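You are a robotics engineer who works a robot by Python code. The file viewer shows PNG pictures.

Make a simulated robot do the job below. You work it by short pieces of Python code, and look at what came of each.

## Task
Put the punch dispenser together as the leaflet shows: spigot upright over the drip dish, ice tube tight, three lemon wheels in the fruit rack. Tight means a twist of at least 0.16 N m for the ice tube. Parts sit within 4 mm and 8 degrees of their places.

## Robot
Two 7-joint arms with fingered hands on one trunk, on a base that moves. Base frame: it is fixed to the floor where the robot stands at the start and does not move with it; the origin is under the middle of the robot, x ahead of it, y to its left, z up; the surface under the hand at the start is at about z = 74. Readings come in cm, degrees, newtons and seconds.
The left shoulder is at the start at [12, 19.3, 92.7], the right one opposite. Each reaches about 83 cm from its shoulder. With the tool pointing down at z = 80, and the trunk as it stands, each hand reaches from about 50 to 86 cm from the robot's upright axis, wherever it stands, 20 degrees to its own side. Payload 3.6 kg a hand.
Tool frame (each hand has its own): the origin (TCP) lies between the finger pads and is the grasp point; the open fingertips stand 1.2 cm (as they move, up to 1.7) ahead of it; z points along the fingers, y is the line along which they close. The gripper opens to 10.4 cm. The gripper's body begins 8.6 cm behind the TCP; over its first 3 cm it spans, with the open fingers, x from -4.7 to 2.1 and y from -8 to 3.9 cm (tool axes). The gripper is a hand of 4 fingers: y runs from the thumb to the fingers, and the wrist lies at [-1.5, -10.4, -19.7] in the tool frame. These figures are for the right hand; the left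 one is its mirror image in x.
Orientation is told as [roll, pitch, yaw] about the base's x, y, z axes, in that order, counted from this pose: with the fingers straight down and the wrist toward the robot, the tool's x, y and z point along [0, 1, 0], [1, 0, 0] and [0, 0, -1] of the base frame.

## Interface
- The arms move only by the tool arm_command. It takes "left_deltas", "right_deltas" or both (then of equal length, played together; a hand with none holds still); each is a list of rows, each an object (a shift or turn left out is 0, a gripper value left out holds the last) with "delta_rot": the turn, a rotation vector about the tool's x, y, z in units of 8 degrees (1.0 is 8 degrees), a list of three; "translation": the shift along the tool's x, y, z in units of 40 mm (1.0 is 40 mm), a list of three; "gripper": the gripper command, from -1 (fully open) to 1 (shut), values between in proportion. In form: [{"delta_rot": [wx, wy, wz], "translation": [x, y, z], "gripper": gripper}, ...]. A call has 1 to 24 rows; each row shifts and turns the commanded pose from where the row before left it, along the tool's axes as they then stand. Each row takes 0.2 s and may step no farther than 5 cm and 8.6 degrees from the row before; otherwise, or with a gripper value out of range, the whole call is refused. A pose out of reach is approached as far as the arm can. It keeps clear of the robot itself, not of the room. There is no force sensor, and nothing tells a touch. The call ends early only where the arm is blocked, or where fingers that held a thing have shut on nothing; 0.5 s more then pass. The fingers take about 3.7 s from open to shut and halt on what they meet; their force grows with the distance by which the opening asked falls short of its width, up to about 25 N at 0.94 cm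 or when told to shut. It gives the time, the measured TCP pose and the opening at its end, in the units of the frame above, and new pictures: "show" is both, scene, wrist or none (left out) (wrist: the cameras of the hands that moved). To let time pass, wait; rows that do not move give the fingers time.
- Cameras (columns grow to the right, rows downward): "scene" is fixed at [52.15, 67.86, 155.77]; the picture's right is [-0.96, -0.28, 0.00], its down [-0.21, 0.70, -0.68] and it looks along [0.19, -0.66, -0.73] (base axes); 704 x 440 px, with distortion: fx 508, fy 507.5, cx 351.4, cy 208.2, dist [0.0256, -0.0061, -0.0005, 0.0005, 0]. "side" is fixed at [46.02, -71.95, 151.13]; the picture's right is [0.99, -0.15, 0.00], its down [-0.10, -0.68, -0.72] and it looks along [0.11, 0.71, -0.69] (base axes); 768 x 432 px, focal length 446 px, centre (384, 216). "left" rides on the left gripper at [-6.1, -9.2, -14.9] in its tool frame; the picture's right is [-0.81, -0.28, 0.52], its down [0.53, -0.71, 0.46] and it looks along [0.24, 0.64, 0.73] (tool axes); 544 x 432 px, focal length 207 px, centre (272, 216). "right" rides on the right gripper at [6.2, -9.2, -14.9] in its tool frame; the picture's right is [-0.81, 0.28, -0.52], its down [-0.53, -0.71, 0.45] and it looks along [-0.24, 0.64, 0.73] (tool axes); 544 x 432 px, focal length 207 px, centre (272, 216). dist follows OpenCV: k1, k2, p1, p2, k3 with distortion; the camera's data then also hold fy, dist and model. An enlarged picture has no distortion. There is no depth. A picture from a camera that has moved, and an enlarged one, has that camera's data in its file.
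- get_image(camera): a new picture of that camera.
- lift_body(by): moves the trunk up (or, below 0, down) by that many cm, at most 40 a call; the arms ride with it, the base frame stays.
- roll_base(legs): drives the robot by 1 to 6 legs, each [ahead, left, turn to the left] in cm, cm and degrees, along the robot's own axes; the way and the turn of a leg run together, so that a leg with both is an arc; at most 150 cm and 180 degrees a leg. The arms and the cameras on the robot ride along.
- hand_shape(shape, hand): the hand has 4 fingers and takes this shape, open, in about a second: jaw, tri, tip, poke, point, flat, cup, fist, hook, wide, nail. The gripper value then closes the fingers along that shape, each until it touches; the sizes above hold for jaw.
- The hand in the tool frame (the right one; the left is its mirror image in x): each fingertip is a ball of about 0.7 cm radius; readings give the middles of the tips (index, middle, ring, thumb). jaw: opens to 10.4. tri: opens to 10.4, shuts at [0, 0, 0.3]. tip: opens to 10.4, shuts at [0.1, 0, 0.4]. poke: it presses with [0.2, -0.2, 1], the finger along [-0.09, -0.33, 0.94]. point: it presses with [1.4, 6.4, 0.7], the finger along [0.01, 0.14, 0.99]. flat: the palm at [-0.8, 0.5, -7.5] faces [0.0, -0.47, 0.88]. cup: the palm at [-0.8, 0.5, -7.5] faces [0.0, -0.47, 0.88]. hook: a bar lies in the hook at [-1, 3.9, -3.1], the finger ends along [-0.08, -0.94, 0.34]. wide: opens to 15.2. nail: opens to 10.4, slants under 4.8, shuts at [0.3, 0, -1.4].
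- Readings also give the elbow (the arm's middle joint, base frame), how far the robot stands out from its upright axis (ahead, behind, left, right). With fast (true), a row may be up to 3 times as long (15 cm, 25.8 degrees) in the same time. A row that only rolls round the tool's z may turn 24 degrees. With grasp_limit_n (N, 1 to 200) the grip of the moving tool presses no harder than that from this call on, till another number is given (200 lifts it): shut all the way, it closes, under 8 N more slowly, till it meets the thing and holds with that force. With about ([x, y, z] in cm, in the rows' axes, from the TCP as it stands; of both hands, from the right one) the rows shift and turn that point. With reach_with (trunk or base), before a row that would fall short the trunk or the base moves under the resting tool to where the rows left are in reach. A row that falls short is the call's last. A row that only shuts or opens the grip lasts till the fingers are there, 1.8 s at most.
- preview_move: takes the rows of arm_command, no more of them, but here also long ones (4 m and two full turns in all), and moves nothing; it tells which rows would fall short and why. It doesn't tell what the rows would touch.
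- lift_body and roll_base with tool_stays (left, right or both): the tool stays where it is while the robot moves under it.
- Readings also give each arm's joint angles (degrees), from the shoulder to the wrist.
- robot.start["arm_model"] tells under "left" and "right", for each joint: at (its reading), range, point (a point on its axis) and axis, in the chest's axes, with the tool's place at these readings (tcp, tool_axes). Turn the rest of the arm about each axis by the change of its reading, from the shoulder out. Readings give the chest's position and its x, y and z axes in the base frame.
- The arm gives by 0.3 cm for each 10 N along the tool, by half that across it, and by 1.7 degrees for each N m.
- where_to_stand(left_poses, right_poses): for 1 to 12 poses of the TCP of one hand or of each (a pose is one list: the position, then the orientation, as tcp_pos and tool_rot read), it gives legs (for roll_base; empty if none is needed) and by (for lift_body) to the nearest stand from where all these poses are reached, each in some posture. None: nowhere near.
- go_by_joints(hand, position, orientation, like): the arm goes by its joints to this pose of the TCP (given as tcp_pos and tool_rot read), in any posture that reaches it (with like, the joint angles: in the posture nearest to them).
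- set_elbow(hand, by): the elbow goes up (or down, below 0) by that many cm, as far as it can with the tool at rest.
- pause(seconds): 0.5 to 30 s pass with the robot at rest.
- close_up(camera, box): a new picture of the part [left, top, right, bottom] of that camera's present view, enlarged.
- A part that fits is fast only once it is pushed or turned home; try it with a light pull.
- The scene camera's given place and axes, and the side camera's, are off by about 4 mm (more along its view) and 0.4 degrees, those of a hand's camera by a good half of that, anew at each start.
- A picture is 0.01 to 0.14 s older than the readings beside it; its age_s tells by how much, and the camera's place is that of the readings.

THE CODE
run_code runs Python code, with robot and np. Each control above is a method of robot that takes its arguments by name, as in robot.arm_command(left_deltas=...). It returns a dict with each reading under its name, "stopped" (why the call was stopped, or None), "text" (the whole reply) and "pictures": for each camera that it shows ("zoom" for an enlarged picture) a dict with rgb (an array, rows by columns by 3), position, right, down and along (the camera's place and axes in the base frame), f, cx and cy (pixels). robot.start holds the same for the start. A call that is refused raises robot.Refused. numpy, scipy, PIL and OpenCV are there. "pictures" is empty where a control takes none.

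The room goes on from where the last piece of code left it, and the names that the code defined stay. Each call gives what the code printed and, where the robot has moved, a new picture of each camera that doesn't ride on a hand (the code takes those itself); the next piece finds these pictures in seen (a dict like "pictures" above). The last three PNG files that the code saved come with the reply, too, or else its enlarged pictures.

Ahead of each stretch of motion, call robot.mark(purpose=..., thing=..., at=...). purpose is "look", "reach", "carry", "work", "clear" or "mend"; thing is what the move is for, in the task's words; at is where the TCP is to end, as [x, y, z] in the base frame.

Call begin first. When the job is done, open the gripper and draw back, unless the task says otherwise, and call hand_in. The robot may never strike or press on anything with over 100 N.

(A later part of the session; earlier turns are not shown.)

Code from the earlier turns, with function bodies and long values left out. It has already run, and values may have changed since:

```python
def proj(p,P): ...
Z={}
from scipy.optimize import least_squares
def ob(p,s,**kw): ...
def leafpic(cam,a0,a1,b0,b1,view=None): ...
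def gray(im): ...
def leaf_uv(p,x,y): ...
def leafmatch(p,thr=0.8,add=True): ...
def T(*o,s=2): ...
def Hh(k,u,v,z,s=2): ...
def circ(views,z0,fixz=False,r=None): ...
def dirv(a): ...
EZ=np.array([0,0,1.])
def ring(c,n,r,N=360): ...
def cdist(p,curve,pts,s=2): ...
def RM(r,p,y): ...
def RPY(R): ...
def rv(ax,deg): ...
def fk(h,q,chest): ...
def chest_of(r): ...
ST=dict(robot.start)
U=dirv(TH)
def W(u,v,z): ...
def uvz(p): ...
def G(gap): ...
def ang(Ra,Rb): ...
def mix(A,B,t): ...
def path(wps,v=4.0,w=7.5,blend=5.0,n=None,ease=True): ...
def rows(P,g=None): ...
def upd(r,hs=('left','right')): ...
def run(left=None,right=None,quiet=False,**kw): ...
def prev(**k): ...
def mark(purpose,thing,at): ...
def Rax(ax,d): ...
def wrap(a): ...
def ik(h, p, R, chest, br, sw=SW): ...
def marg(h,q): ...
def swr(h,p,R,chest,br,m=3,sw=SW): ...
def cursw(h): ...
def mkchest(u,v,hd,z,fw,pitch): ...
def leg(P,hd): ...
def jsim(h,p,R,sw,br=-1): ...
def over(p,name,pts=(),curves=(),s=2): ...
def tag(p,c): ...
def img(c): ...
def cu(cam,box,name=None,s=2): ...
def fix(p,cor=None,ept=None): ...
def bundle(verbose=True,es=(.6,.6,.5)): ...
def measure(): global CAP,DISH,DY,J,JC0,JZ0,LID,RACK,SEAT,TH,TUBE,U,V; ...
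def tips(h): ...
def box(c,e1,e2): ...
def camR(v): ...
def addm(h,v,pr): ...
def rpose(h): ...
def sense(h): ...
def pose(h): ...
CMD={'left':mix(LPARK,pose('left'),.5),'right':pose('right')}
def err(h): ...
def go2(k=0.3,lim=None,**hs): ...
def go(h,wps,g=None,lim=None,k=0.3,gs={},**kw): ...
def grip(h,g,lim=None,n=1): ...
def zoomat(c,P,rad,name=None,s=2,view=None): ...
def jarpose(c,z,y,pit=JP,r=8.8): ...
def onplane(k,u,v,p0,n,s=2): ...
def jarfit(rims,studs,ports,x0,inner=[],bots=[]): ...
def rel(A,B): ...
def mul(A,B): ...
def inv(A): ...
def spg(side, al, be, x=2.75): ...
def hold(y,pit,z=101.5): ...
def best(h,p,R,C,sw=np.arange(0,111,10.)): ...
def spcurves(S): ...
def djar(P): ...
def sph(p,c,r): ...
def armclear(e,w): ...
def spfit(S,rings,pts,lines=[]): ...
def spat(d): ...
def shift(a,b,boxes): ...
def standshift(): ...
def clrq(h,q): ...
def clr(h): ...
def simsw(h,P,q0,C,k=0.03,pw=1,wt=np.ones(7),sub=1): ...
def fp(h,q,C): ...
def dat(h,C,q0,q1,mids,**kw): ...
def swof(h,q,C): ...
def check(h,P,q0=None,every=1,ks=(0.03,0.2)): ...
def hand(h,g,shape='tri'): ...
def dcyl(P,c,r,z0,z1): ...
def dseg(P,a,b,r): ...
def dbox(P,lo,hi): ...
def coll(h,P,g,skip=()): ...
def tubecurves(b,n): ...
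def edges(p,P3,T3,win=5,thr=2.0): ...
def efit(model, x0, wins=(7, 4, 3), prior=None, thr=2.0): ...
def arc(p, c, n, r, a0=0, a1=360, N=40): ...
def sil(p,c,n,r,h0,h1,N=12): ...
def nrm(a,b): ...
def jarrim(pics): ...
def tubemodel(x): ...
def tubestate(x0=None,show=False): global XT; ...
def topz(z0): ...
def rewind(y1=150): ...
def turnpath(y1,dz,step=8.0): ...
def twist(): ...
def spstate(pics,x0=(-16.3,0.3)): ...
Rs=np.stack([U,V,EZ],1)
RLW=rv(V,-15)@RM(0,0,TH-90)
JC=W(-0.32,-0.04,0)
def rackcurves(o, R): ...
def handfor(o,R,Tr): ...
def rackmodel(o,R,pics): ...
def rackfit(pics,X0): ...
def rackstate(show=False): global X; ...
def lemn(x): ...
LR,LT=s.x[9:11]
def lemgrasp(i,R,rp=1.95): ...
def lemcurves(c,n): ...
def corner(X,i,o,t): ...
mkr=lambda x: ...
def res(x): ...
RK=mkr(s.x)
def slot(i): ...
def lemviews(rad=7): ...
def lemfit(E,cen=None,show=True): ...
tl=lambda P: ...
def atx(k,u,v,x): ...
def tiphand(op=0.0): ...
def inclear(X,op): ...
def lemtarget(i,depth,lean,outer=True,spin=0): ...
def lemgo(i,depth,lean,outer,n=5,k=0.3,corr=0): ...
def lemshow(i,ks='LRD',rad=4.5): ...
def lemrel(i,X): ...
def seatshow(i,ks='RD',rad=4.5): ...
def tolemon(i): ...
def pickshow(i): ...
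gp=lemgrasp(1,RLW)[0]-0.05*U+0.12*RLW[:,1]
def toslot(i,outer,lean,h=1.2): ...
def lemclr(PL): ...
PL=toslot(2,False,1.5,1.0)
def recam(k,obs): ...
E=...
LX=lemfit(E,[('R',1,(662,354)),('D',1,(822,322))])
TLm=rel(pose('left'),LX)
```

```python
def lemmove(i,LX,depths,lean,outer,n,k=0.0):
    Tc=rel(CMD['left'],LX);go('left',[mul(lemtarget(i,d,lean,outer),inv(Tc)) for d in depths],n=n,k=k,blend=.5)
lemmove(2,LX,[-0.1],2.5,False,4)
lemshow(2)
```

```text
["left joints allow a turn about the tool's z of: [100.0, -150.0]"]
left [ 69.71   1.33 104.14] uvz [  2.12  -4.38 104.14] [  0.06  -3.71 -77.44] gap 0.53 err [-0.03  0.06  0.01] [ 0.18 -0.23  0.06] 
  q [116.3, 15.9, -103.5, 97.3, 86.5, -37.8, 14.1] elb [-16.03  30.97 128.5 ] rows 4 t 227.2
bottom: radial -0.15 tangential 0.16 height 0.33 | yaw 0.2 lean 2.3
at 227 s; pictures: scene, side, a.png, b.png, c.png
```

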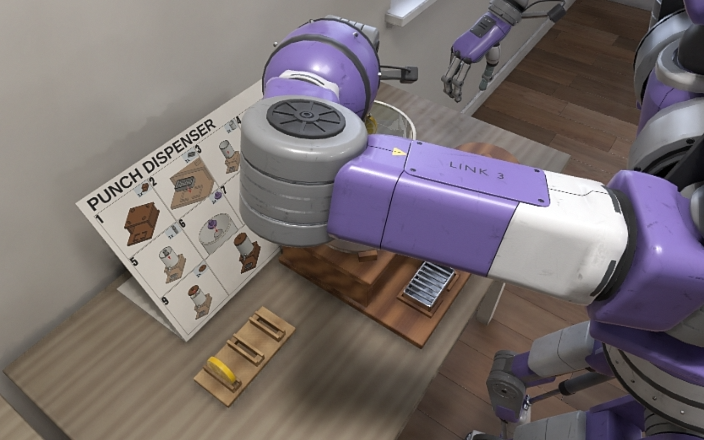

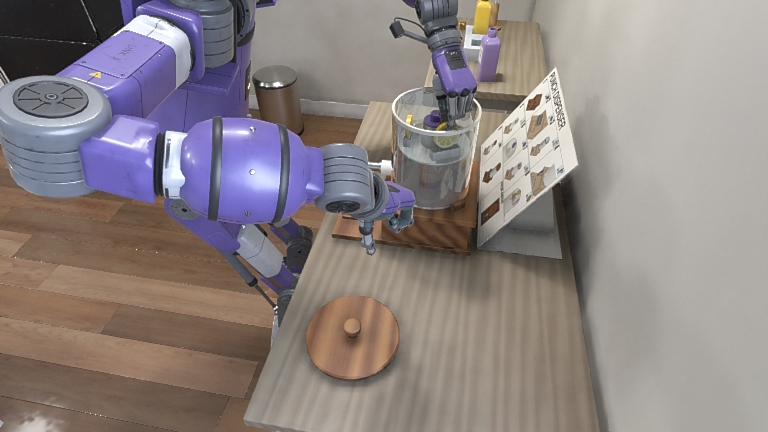

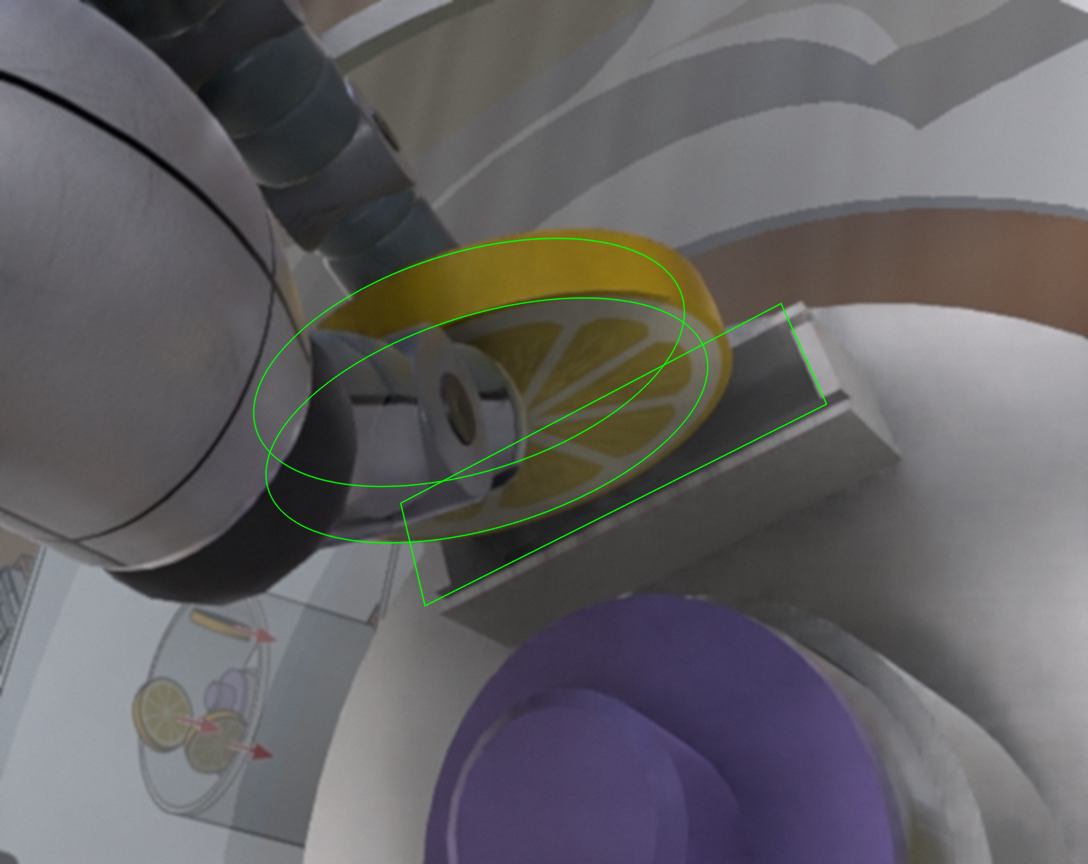

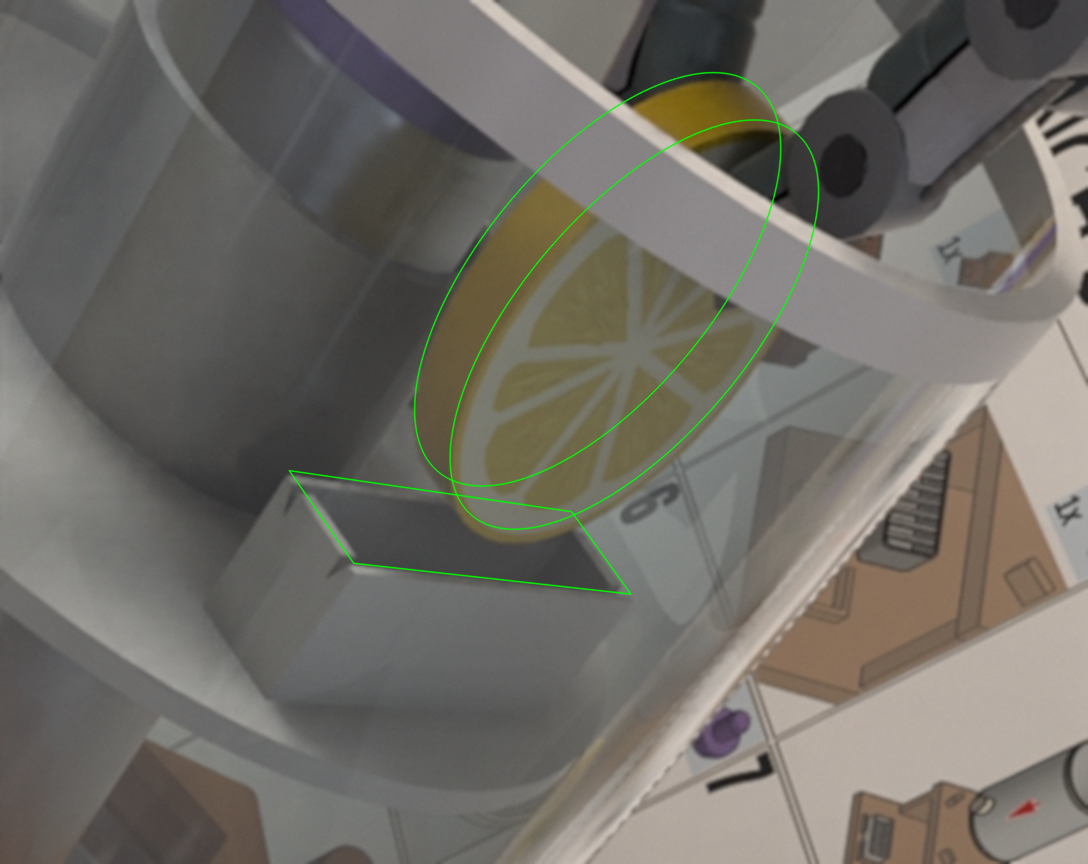

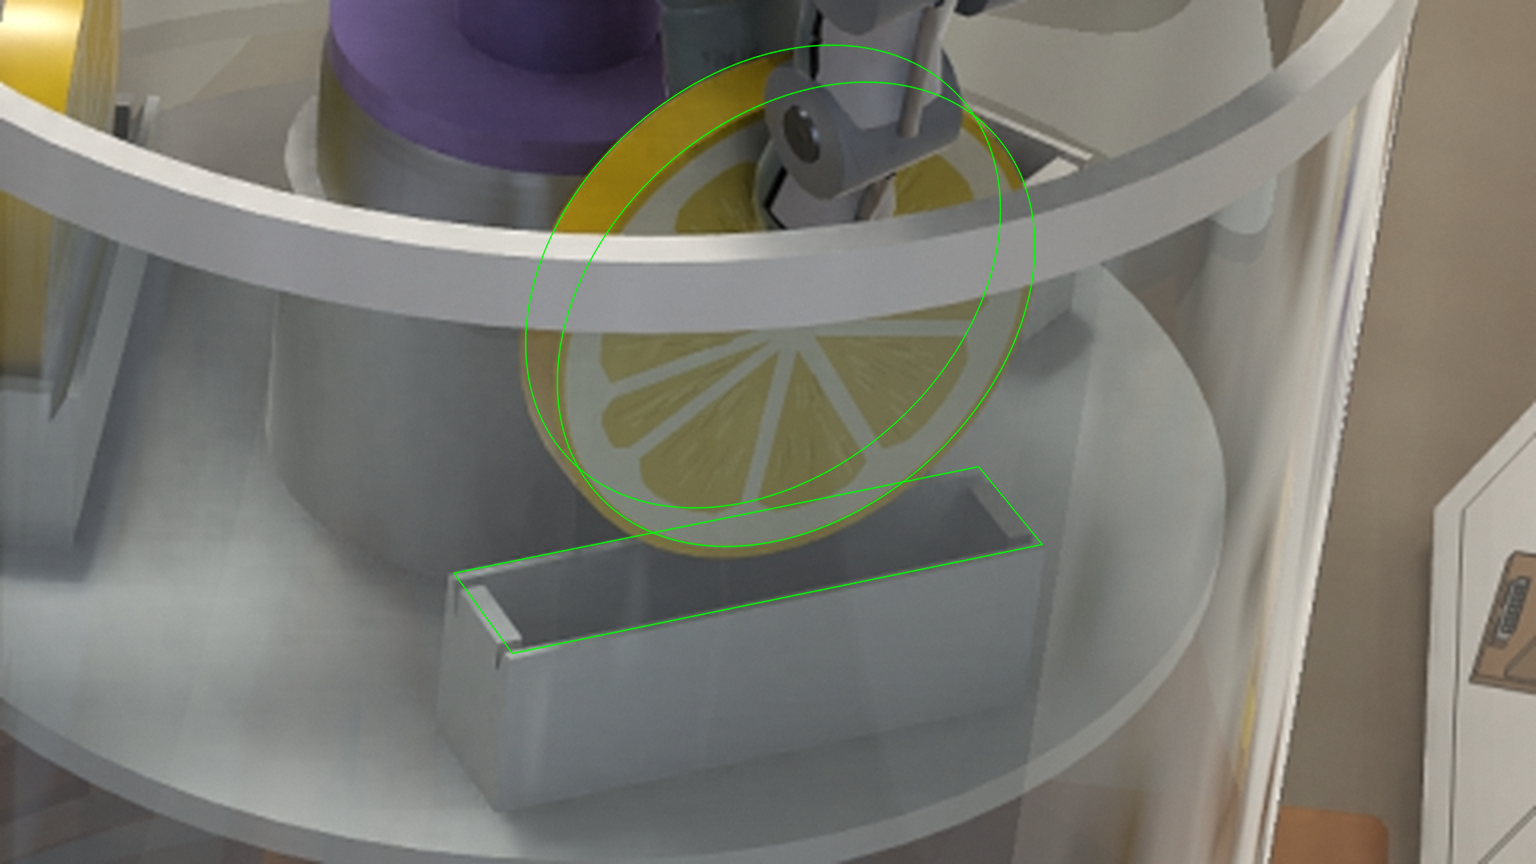

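```python
recam('L',[(corner(RK,2,1,-1),(802,302)),(corner(RK,2,0,-1),(851,402)),(corner(RK,2,0,1),(440,604))])
E=[('Lc',-1,[(445,326),(515,302),(595,291),(675,301),(720,332),(731,368),(704,428),(634,486),(534,526),(434,541)]),('Lc',1,[(350,299),(415,262),(495,237),(575,229),(645,239),(695,271)]),
('D',1,[(553,385),(565,452),(615,518),(735,557),(855,526),(955,446),(1014,355),(1034,290)]),('D',-1,[(521,350),(550,232),(615,140),(695,78)]),
('R',1,[(451,462),(465,520),(515,543),(595,518),(695,443),(775,340)]),('R',-1,[(415,412),(437,322),(487,238),(630,108),(715,80)])]
LX=lemfit(E,[('R',1,(636,349)),('D',1,(795,328))]);lemrel(2,LX);TLm=rel(pose('left'),LX)
m,er,et=slot(2);n_=LX[1][:,1];b=LX[0]-LR*EZ+LR*n_*n_[2]-m
if abs(b@er)<0.22 and abs(b@et)<0.3:
    lemmove(2,LX,[0.2,1.6],2.2,False,7)
    lemshow(2);print(inclear(pose('left'),.42),ST['left_fingertips'])
```

```text
camera shift [0.27 0.04 0.  ] 1.4664591427909386
in tool [0.16 0.26 0.11 1.45 3.13] res 2.8 centre [  2.45  -4.61 101.81] normal az -80.6 el 2.3
bottom: radial -0.06 tangential 0.12 height 0.30 | yaw -1.0 lean 2.2
["left joints allow a turn about the tool's z of: [100.0, -150.0]"]
left [ 69.77   1.16 102.25] uvz [  2.23  -4.52 102.25] [ -0.31  -3.74 -76.6 ] gap 0.53 err [0.13 0.01 0.01] [ 0.13 -0.09 -0.14] 
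  q [115.3, 15.2, -105.8, 97.0, 83.8, -35.5, 16.7] elb [-15.78  30.91 128.15] rows 7 t 229.1
bottom: radial 0.11 tangential 0.14 height -1.59 | yaw -0.2 lean 2.3
[0.35, 0.34, 0.78] [[-0.15, 1.06, 0.41], [0.78, -0.28, -5.9], [2.52, -0.47, -6.55], [-0.03, -0.93, 0.26]]
at 229 s; pictures: scene, side, a.png, b.png, c.png
```

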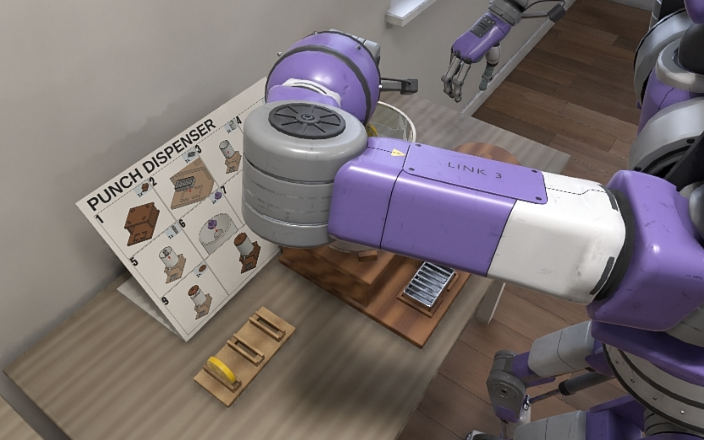

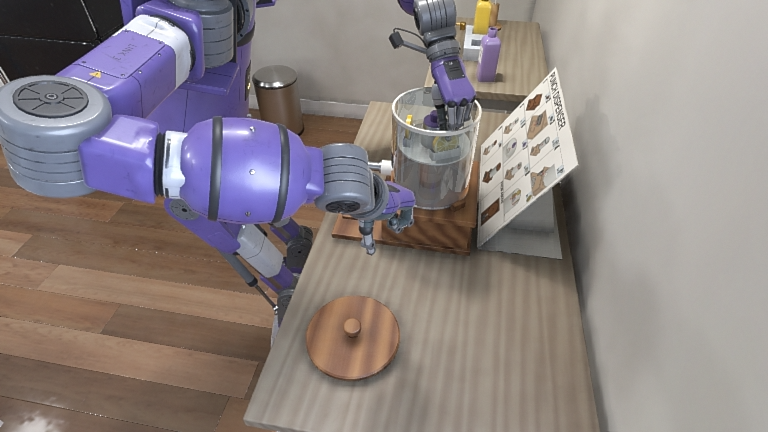

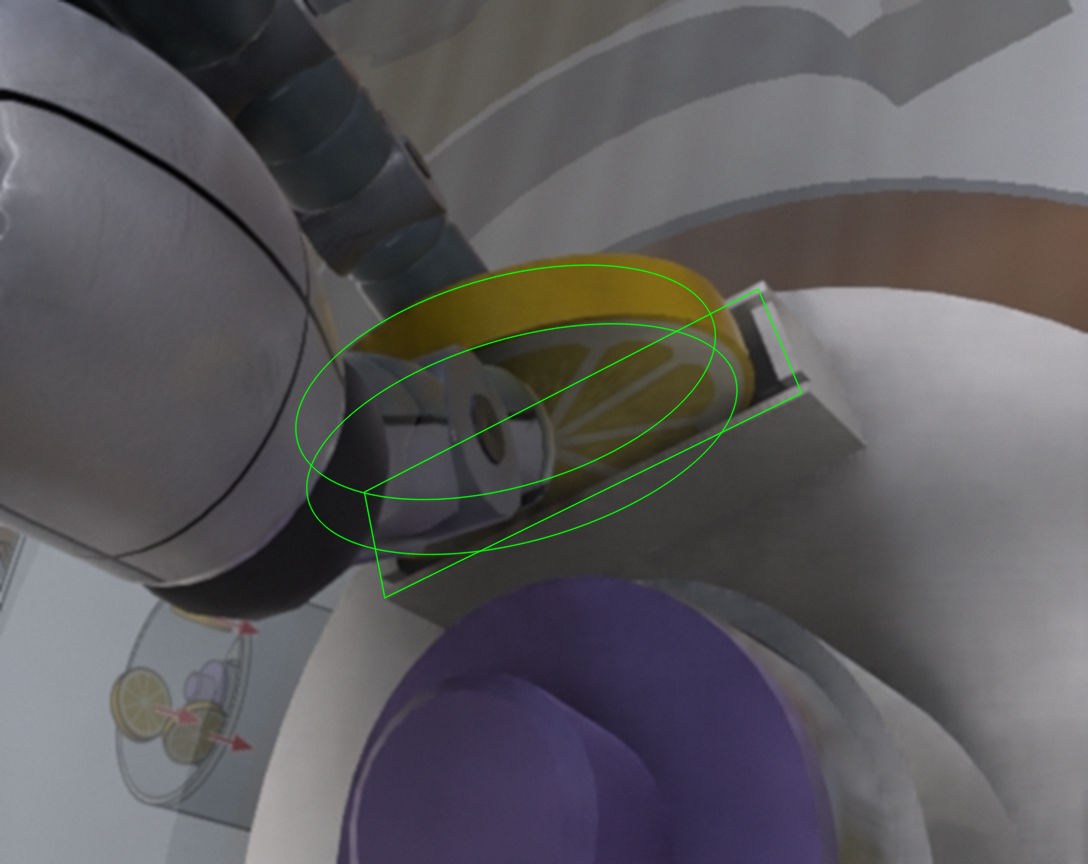

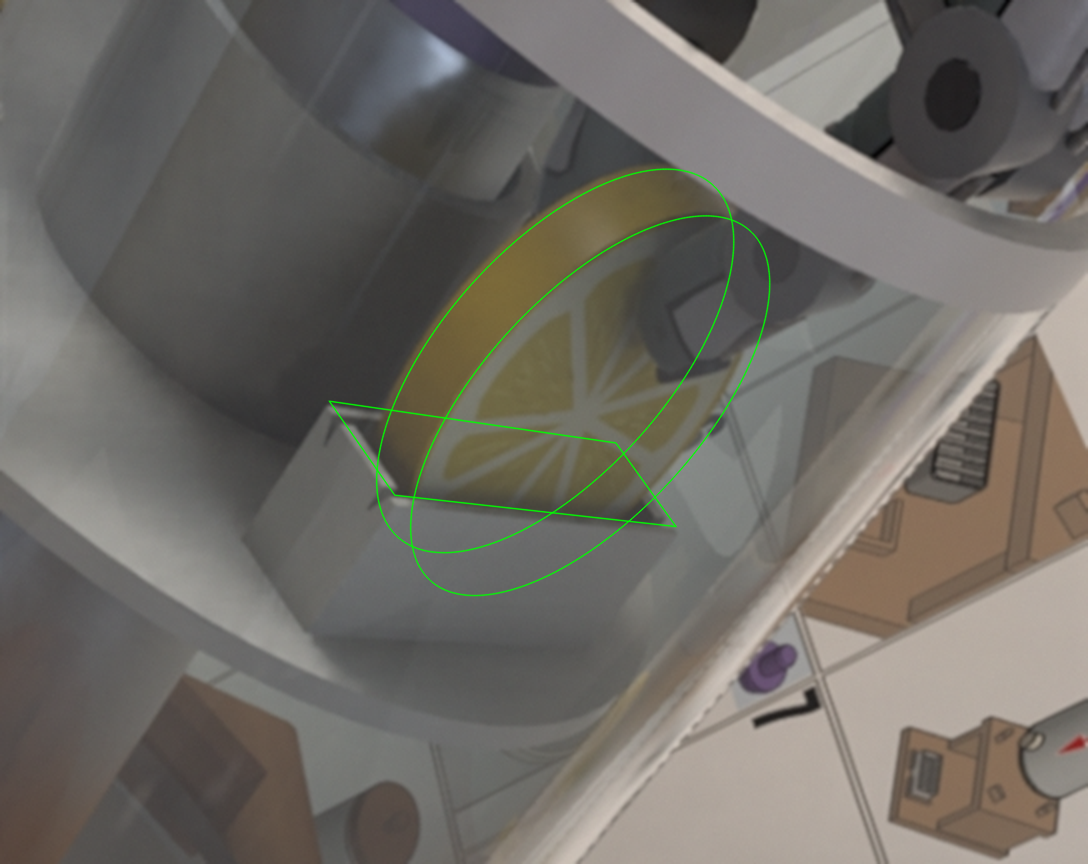

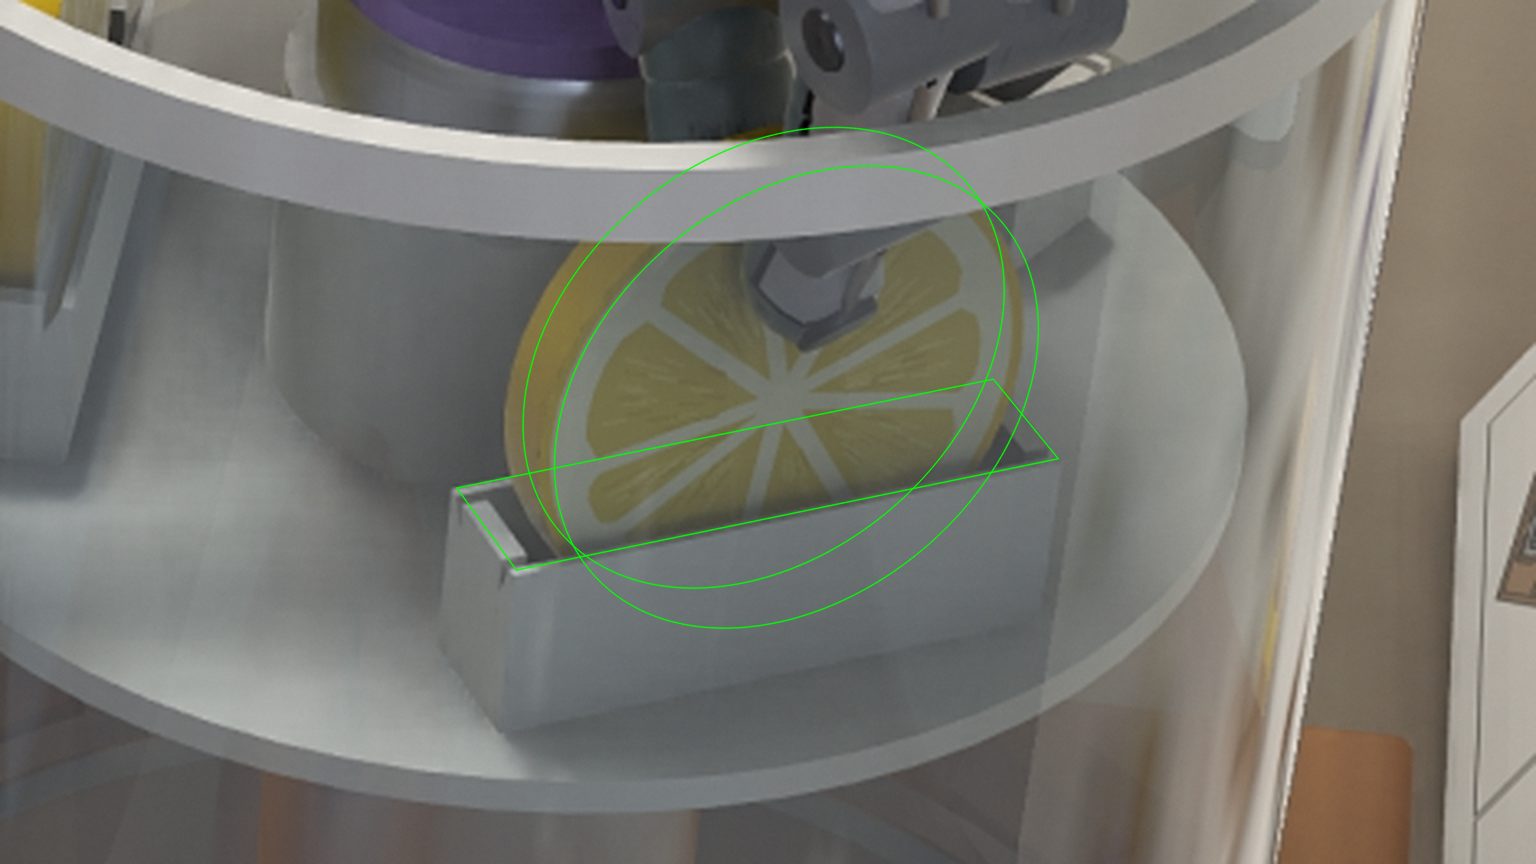

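```python
p0,R0_=CMD['left']
go2(left=dict(P=[(p0,R0_),(p0-0.12*EZ,R0_),(p0-0.12*EZ,R0_)],gs={1:G(1.3)}))
print(ST['left_fingertips']);seatshow(2)
PL=tolemon(2)
check('left',PL,every=4);print([inclear(X,.45) for X in PL[:12]])
```

```text
["left joints allow a turn about the tool's z of: [100.0, -150.0]"]
left [ 69.74   1.3  102.1 ] uvz [  2.16  -4.4  102.1 ] [ -0.22  -3.84 -76.62] gap 1.28 err [ 0.1   0.15 -0.02] [ 0.05 -0.2  -0.16] 
  q [115.1, 15.3, -105.9, 97.1, 83.4, -35.3, 16.9] elb [-15.95  31.28 128.3 ] rows 2 t 230.6
[[-0.1, 1.42, 0.39], [0.83, -0.17, -5.88], [2.55, -0.39, -6.6], [-0.03, -1.21, 0.4]]
[  2.1  -4.5 102.8] sw [103, 99] clr [12.3, 12.2] q [ 112.   16. -100.   97.   82.  -40.   15.] m 39.0
[  1.2   0.3 108.8] sw [98, 84] clr [18.4, 18.3] q [106.  25. -83. 102.  85. -56.   4.] m 42.0
[ -1.5  15.6 107.7] sw [90, 77] clr [24.4, 24.0] q [ 95.  48. -70. 108.  98. -63. -32.] m 36.0
[-1.4 27.1 97.4] sw [90, 78] clr [27.5, 27.3] q [ 79.  56. -64.  96. 104. -64. -71.] m 48.0
[ 0.2 34.7 84.6] sw [92, 76] clr [31.7, 31.7] q [  67.   47.  -58.   66.  105.  -68. -105.] m 47.0
[ 1.5 34.7 79.9] sw [89, 69] clr [31.0, 30.5] q [  64.   38.  -52.   52.  100.  -70. -114.] m 45.0
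[[0.29, 0.2, 0.67], [0.5, 0.48, 0.9], [0.61, 0.91, 1.26], [1.25, 2.36, 2.0], [3.76, 5.28, 3.76], [6.47, 5.43, 3.67], [3.73, 5.36, 3.95], [2.31, 6.53, 6.16], [2.53, 9.16, 9.21], [4.98, 12.02, 12.41], [7.51, 14.58, 15.41], [9.72, 16.72, 17.63]]
at 231 s; pictures: scene, side, a.png, b.png
```

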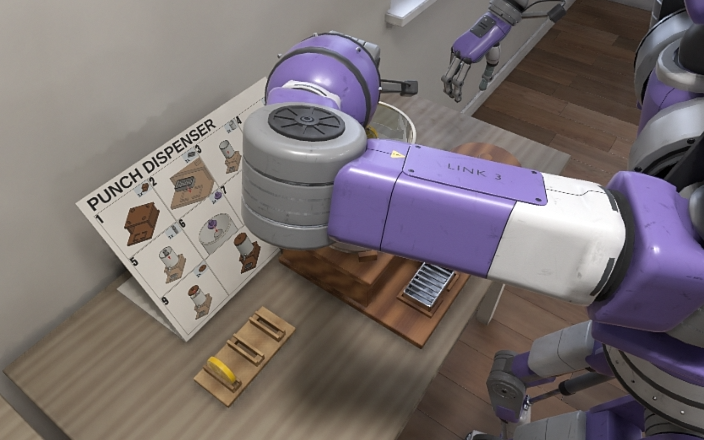

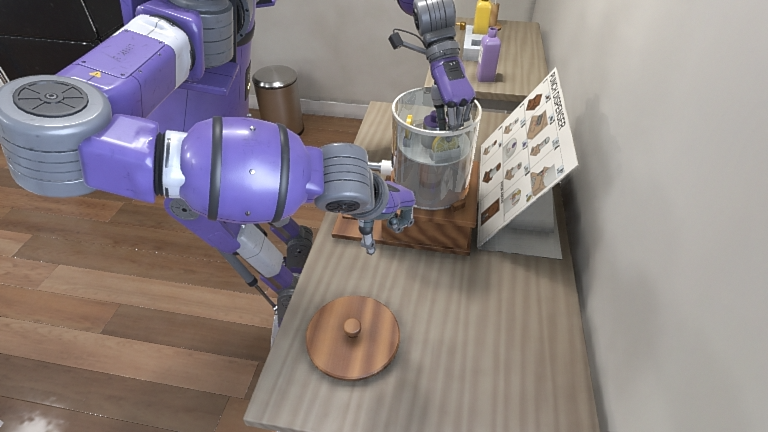

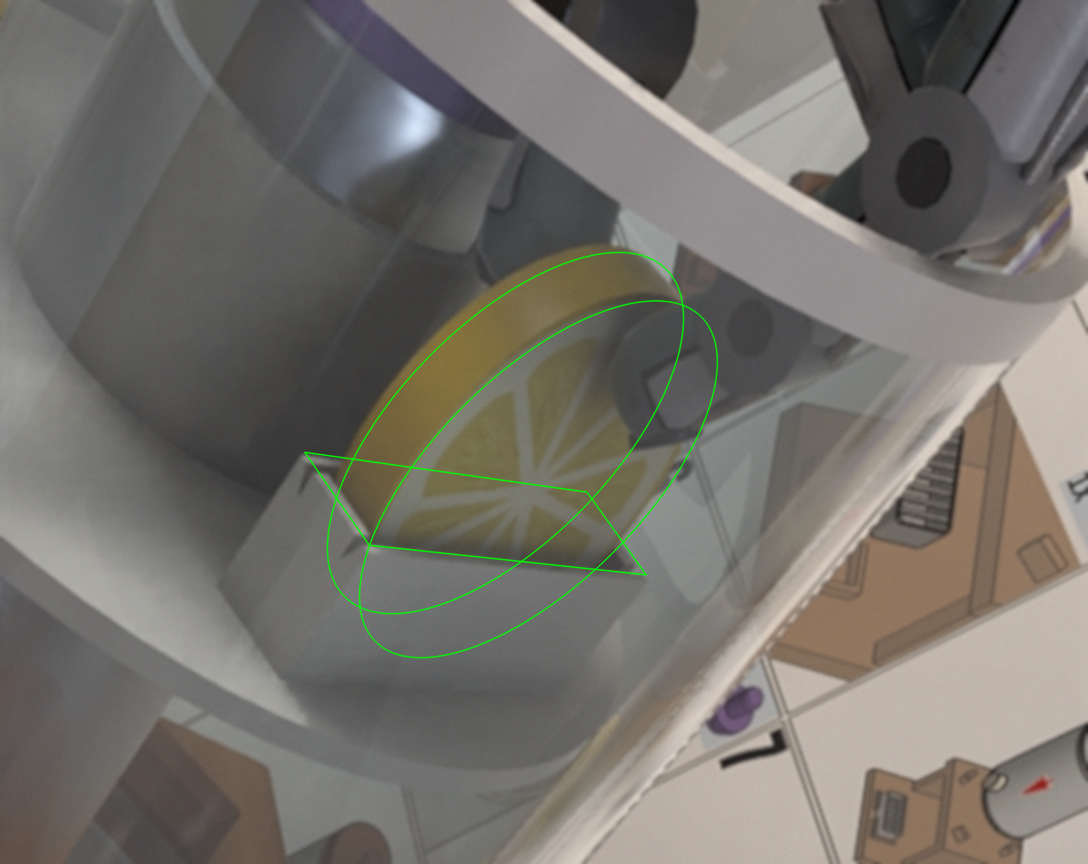

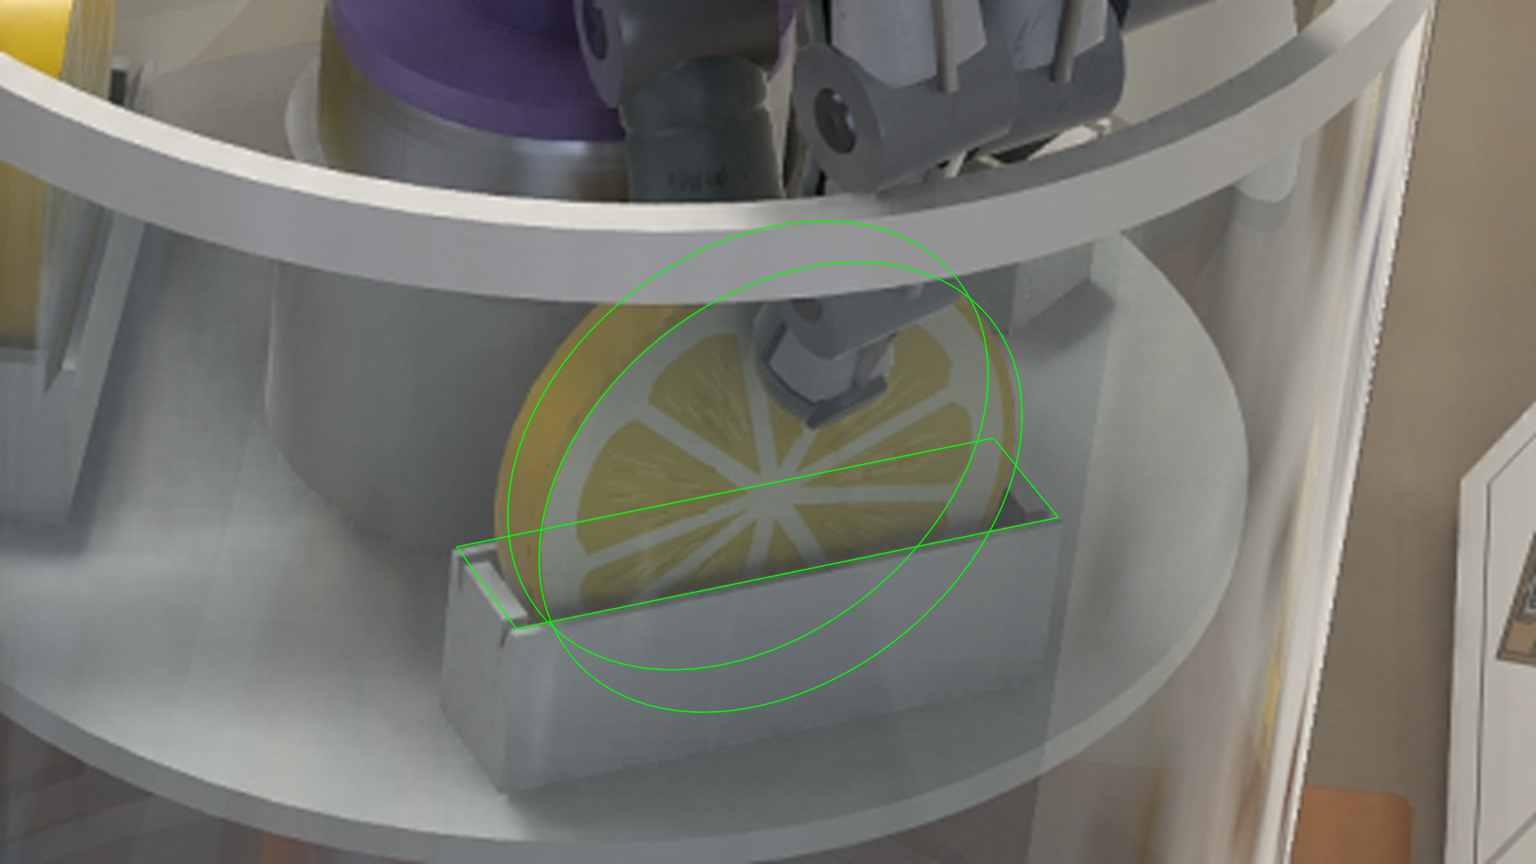

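```python
mark('reach','lemon wheel',PL[-1][0])
go2(left=dict(P=PL,gs={4:G(2.4)}))
pickshow(2)
Z['S']=zoomat('scene',JC+100*EZ,7.5);over(Z['S'],'b.png',[],rackcurves(*RK)[3:]+sum([lemcurves(slot(i)[0]+(LR-1.94)*EZ,slot(i)[1]) for i in(1,2)],[]))
```

```text
["left joints allow a turn about the tool's z of: [90.0, -100.0]"]
left [81.55 38.52 79.99] uvz [ 1.42 34.65 79.99] [  14.93   -0.21 -108.66] gap 2.45 err [-0.06 -0.08  0.05] [-0.18  0.13  0.03] 
  q [79.9, 42.2, -90.3, 52.7, 130.8, -57.0, -120.1] elb [-27.17  42.   113.34] rows 21 t 235.1
lemon in tool [ 0.02 -0.11  2.33] [[0.02, 1.85, 0.4], [0.95, -0.5, -4.7], [2.45, -0.75, -5.66], [0.08, -1.96, 0.35]]
at 235 s; pictures: scene, side, a.png, b.png
```

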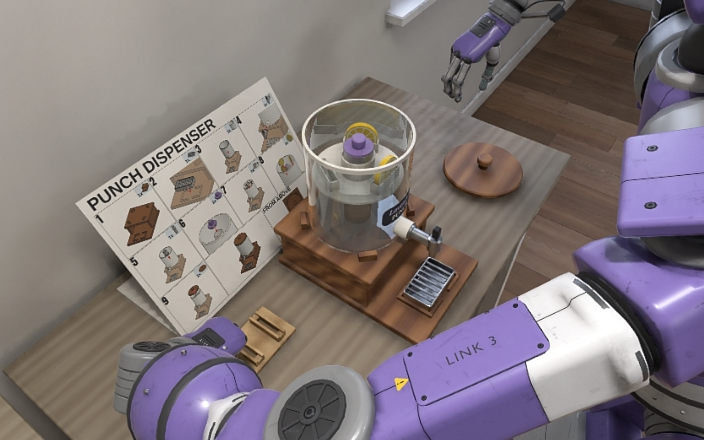

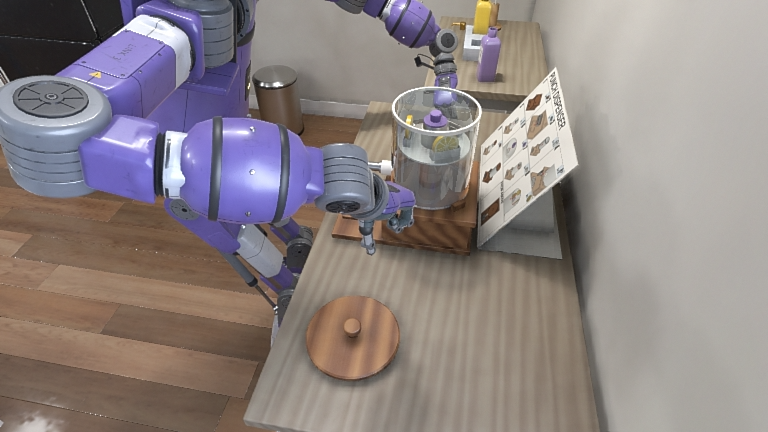

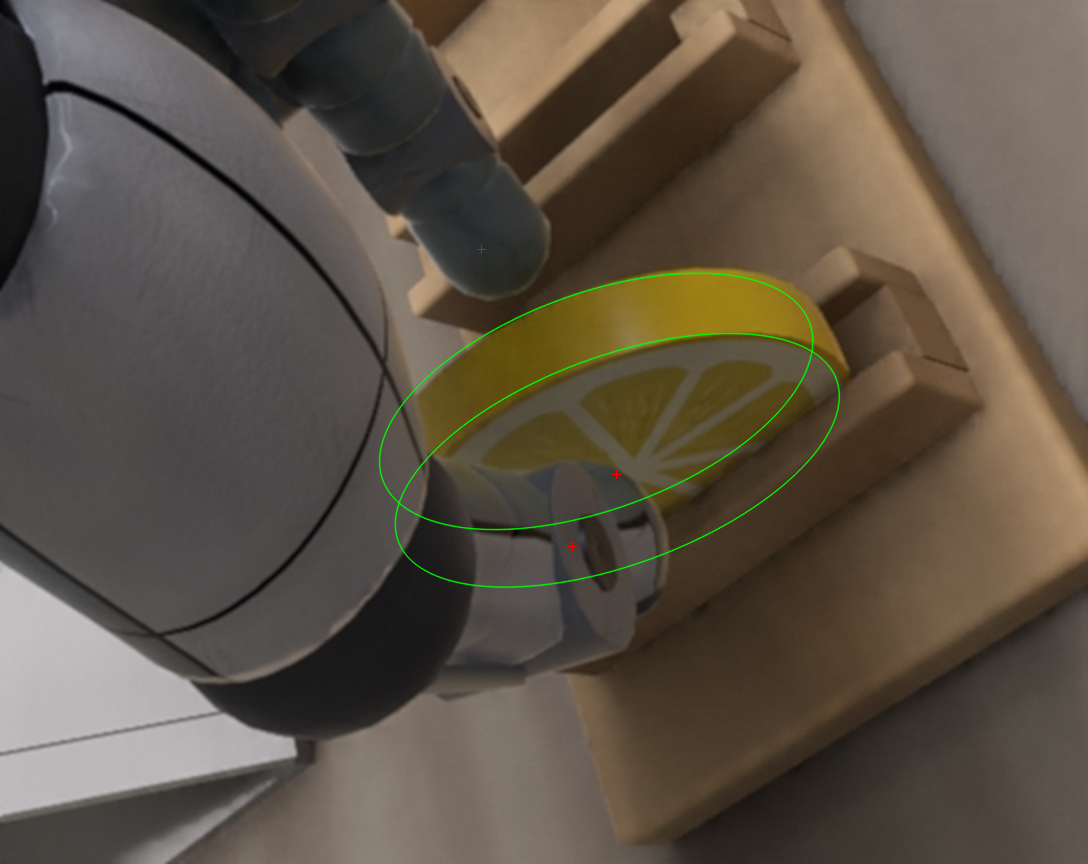

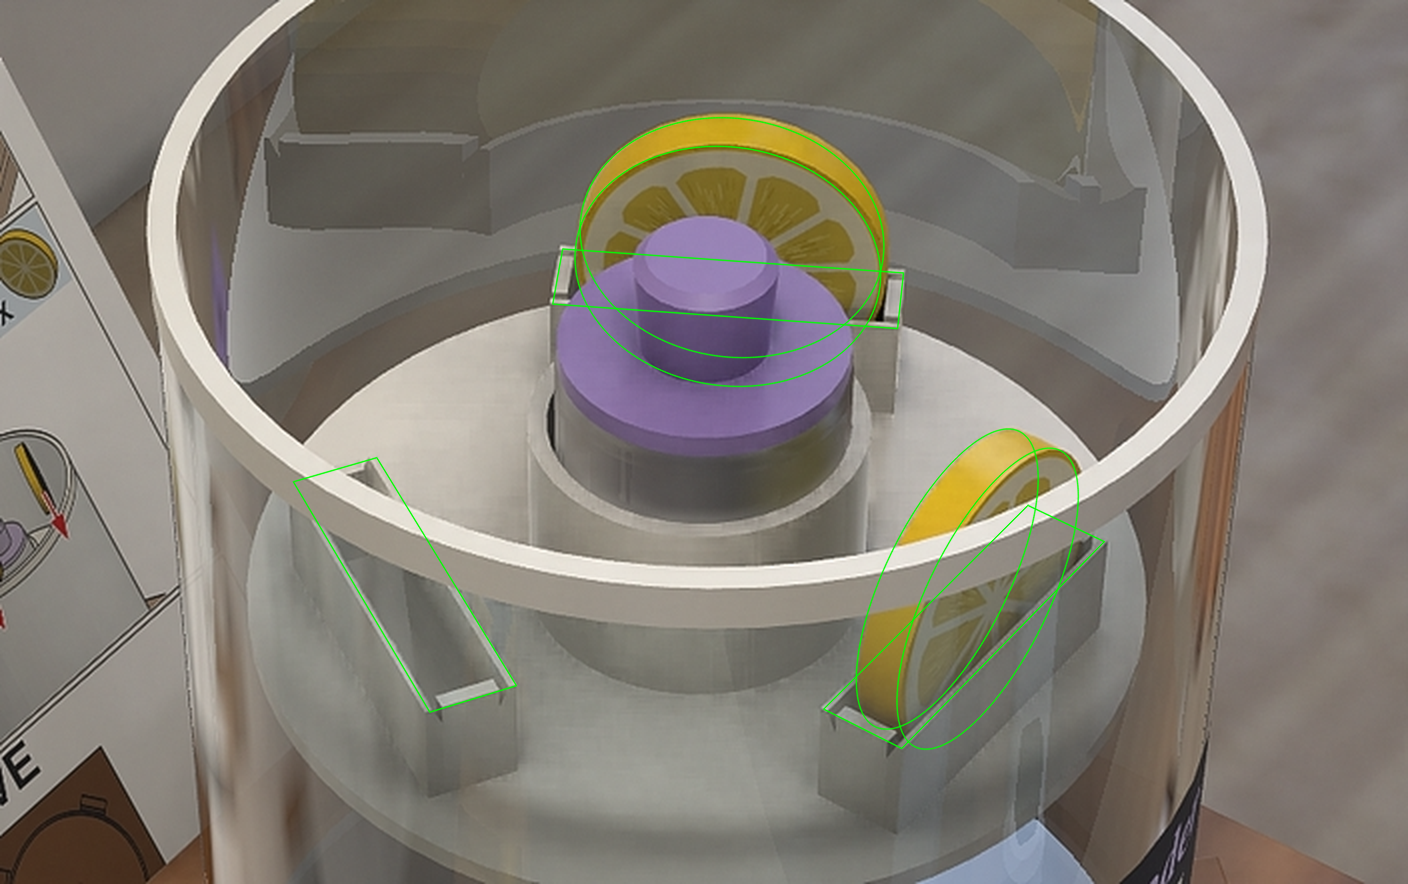

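```python
gp=CMD['left'][0]-0.08*RLW[:,1]+0.05*RLW[:,2]
go2(left=dict(P=[CMD['left'],(gp,RLW),(gp,RLW)],gs={0:G(2.0),1:1}),lim=6)
pickshow(2)
TLm=(np.array([-0.12,0.0,2.27]),rv([1,0,0],2)@rv([0,0,1],2))
PL=toslot(0,True,3.5,1.0)
check('left',PL,every=3,ks=(0.0,0.03));print(inclear(PL[-1],0),np.min([inclear(X,0) for X in PL],0),coll('left',PL,.5)['leaf'],lemclr(PL))
for depth in(1.9,1.6,1.3,1.0): print(depth,{l:inclear(mul(lemtarget(0,depth,l,True),inv(TLm)),.42) for l in(2,3,4,5)})
```

```text
["left joints allow a turn about the tool's z of: [90.0, -100.0]"]
left [81.5  38.62 79.97] uvz [ 1.34 34.72 79.97] [  14.93   -0.24 -108.74] gap 0.49 err [-0.13 -0.03  0.07] [-0.21  0.15 -0.05] 
  q [79.7, 42.3, -90.2, 52.7, 130.6, -56.9, -120.2] elb [-27.66  42.06 113.44] rows 2 t 236.8
lemon in tool [ 0.1  -0.03  2.34] [[-0.15, 0.76, 0.4], [0.87, -0.34, -5.08], [2.52, -0.72, -5.84], [-0.03, -1.09, 0.36]]
[ 1.4 34.8 80.7] sw [99, 98] clr [31.2, 31.2] q [  80.   43.  -89.   54.  129.  -57. -119.] m 35.0
[ 1.4 34.8 87. ] sw [98, 95] clr [31.7, 31.7] q [  85.   49.  -87.   66.  125.  -60. -109.] m 39.0
[ 1.4 29.6 96.9] sw [94, 90] clr [28.8, 28.7] q [ 96.  51. -86.  79. 119. -67. -93.] m 45.0
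[  1.5  22.2 105.5] sw [92, 86] clr [26.6, 26.6] q [105.  43. -84.  83. 120. -77. -81.] m 38.0
[  1.8  12.9 111.6] sw [92, 84] clr [25.5, 25.2] q [111.  28. -82.  77. 123. -85. -74.] m 30.0
[  2.5   4.4 108.8] sw [93, 84] clr [19.3, 18.5] q [109.  11. -83.  64. 121. -88. -77.] m 27.0
[  2.5   4.4 104.7] sw [93, 83] clr [16.1, 15.3] q [104.  11. -83.  65. 118. -86. -79.] m 29.0
[1.22, 2.1, 2.18] [1.22 2.1  2.18] (11.6, 0, 10) [2.17 2.85]
1.9 {2: [-0.34, 0.44, 1.19], 3: [-0.2, 0.35, 1.06], 4: [-0.07, 0.25, 0.93], 5: [0.07, 0.16, 0.81]}
1.6 {2: [-0.18, 0.59, 1.25], 3: [-0.05, 0.5, 1.14], 4: [0.08, 0.41, 1.02], 5: [0.21, 0.32, 0.91]}
1.3 {2: [-0.07, 0.72, 1.32], 3: [0.05, 0.64, 1.2], 4: [0.17, 0.55, 1.08], 5: [0.29, 0.47, 0.96]}
1.0 {2: [-0.03, 0.85, 1.4], 3: [0.1, 0.76, 1.29], 4: [0.2, 0.68, 1.18], 5: [0.31, 0.59, 1.06]}
at 237 s; pictures: scene, side, a.png
```

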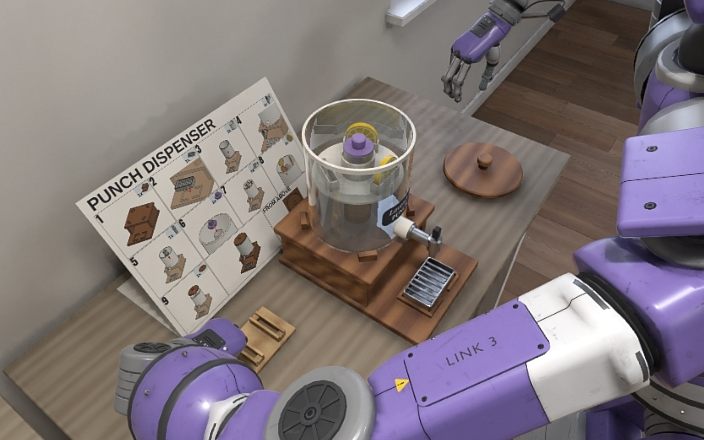

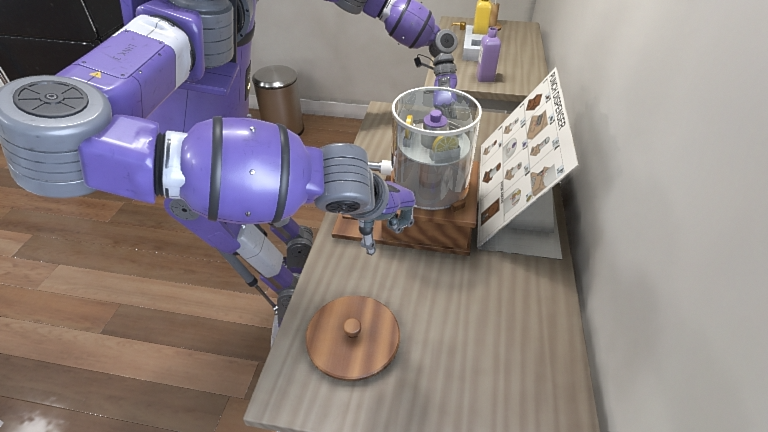

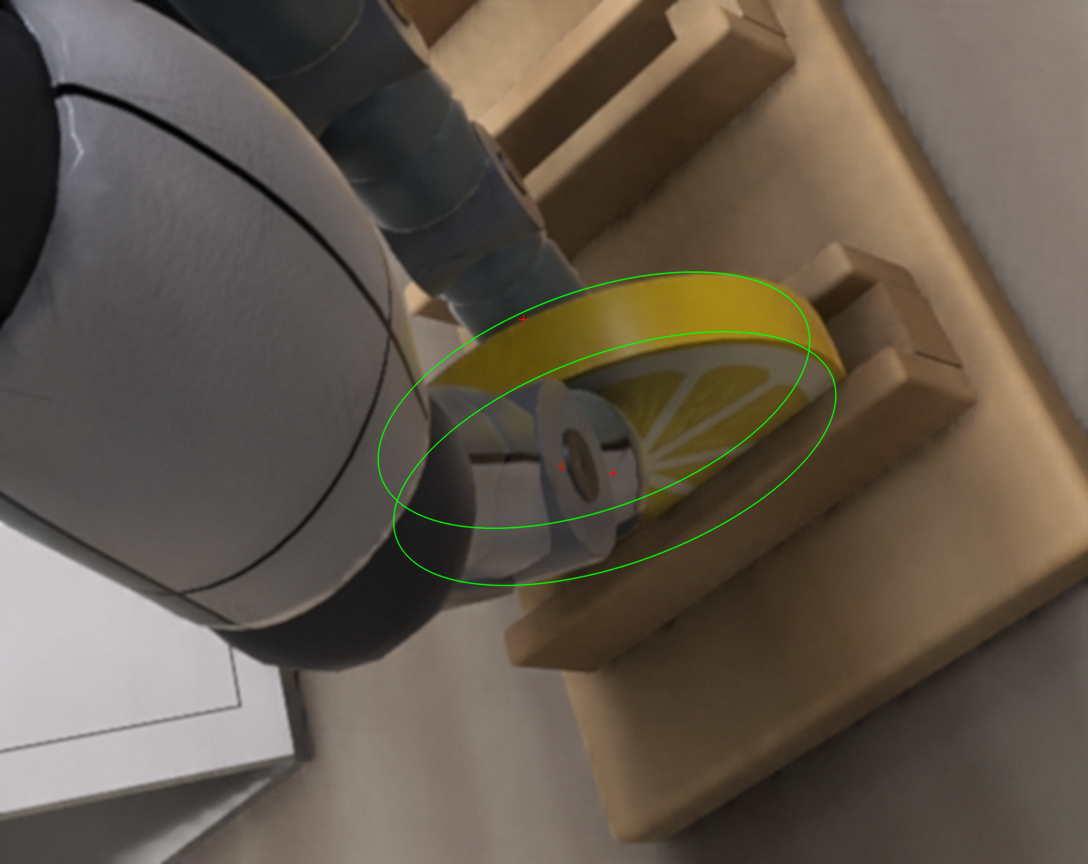

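```python
TLm=(np.array([-0.05,-0.08,2.32]),rv([1,0,0],0)@rv([0,0,1],2))
PL=toslot(0,True,4.5,0.9)
mark('carry','lemon wheel',PL[-1][0]-2.5*EZ)
go2(left=dict(P=PL));print(ST['left_fingertips'])
lemshow(0);print(inclear(pose('left'),0))
```

```text
["left joints allow a turn about the tool's z of: [90.0, -240.0]"]
left [ 72.48   9.3  104.46] uvz [  2.19   4.06 104.46] [   0.05    4.58 -137.6 ] gap 0.38 err [-0.17 -0.06 -0.21] [ 0.17 -0.03 -0.06] 
  q [111.4, 11.3, -95.2, 68.0, 125.8, -78.9, -78.9] elb [-15.08  28.82 126.66] rows 19 t 241.0
[[-0.14, 0.73, 0.42], [0.96, -0.25, -5.76], [2.52, -0.51, -6.66], [-0.04, -1.09, 0.22]]
bottom: radial -0.23 tangential 0.07 height 0.69 | yaw -0.1 lean 4.6
[1.5, 1.6, 1.58]
at 241 s; pictures: scene, side, a.png, b.png, c.png
```

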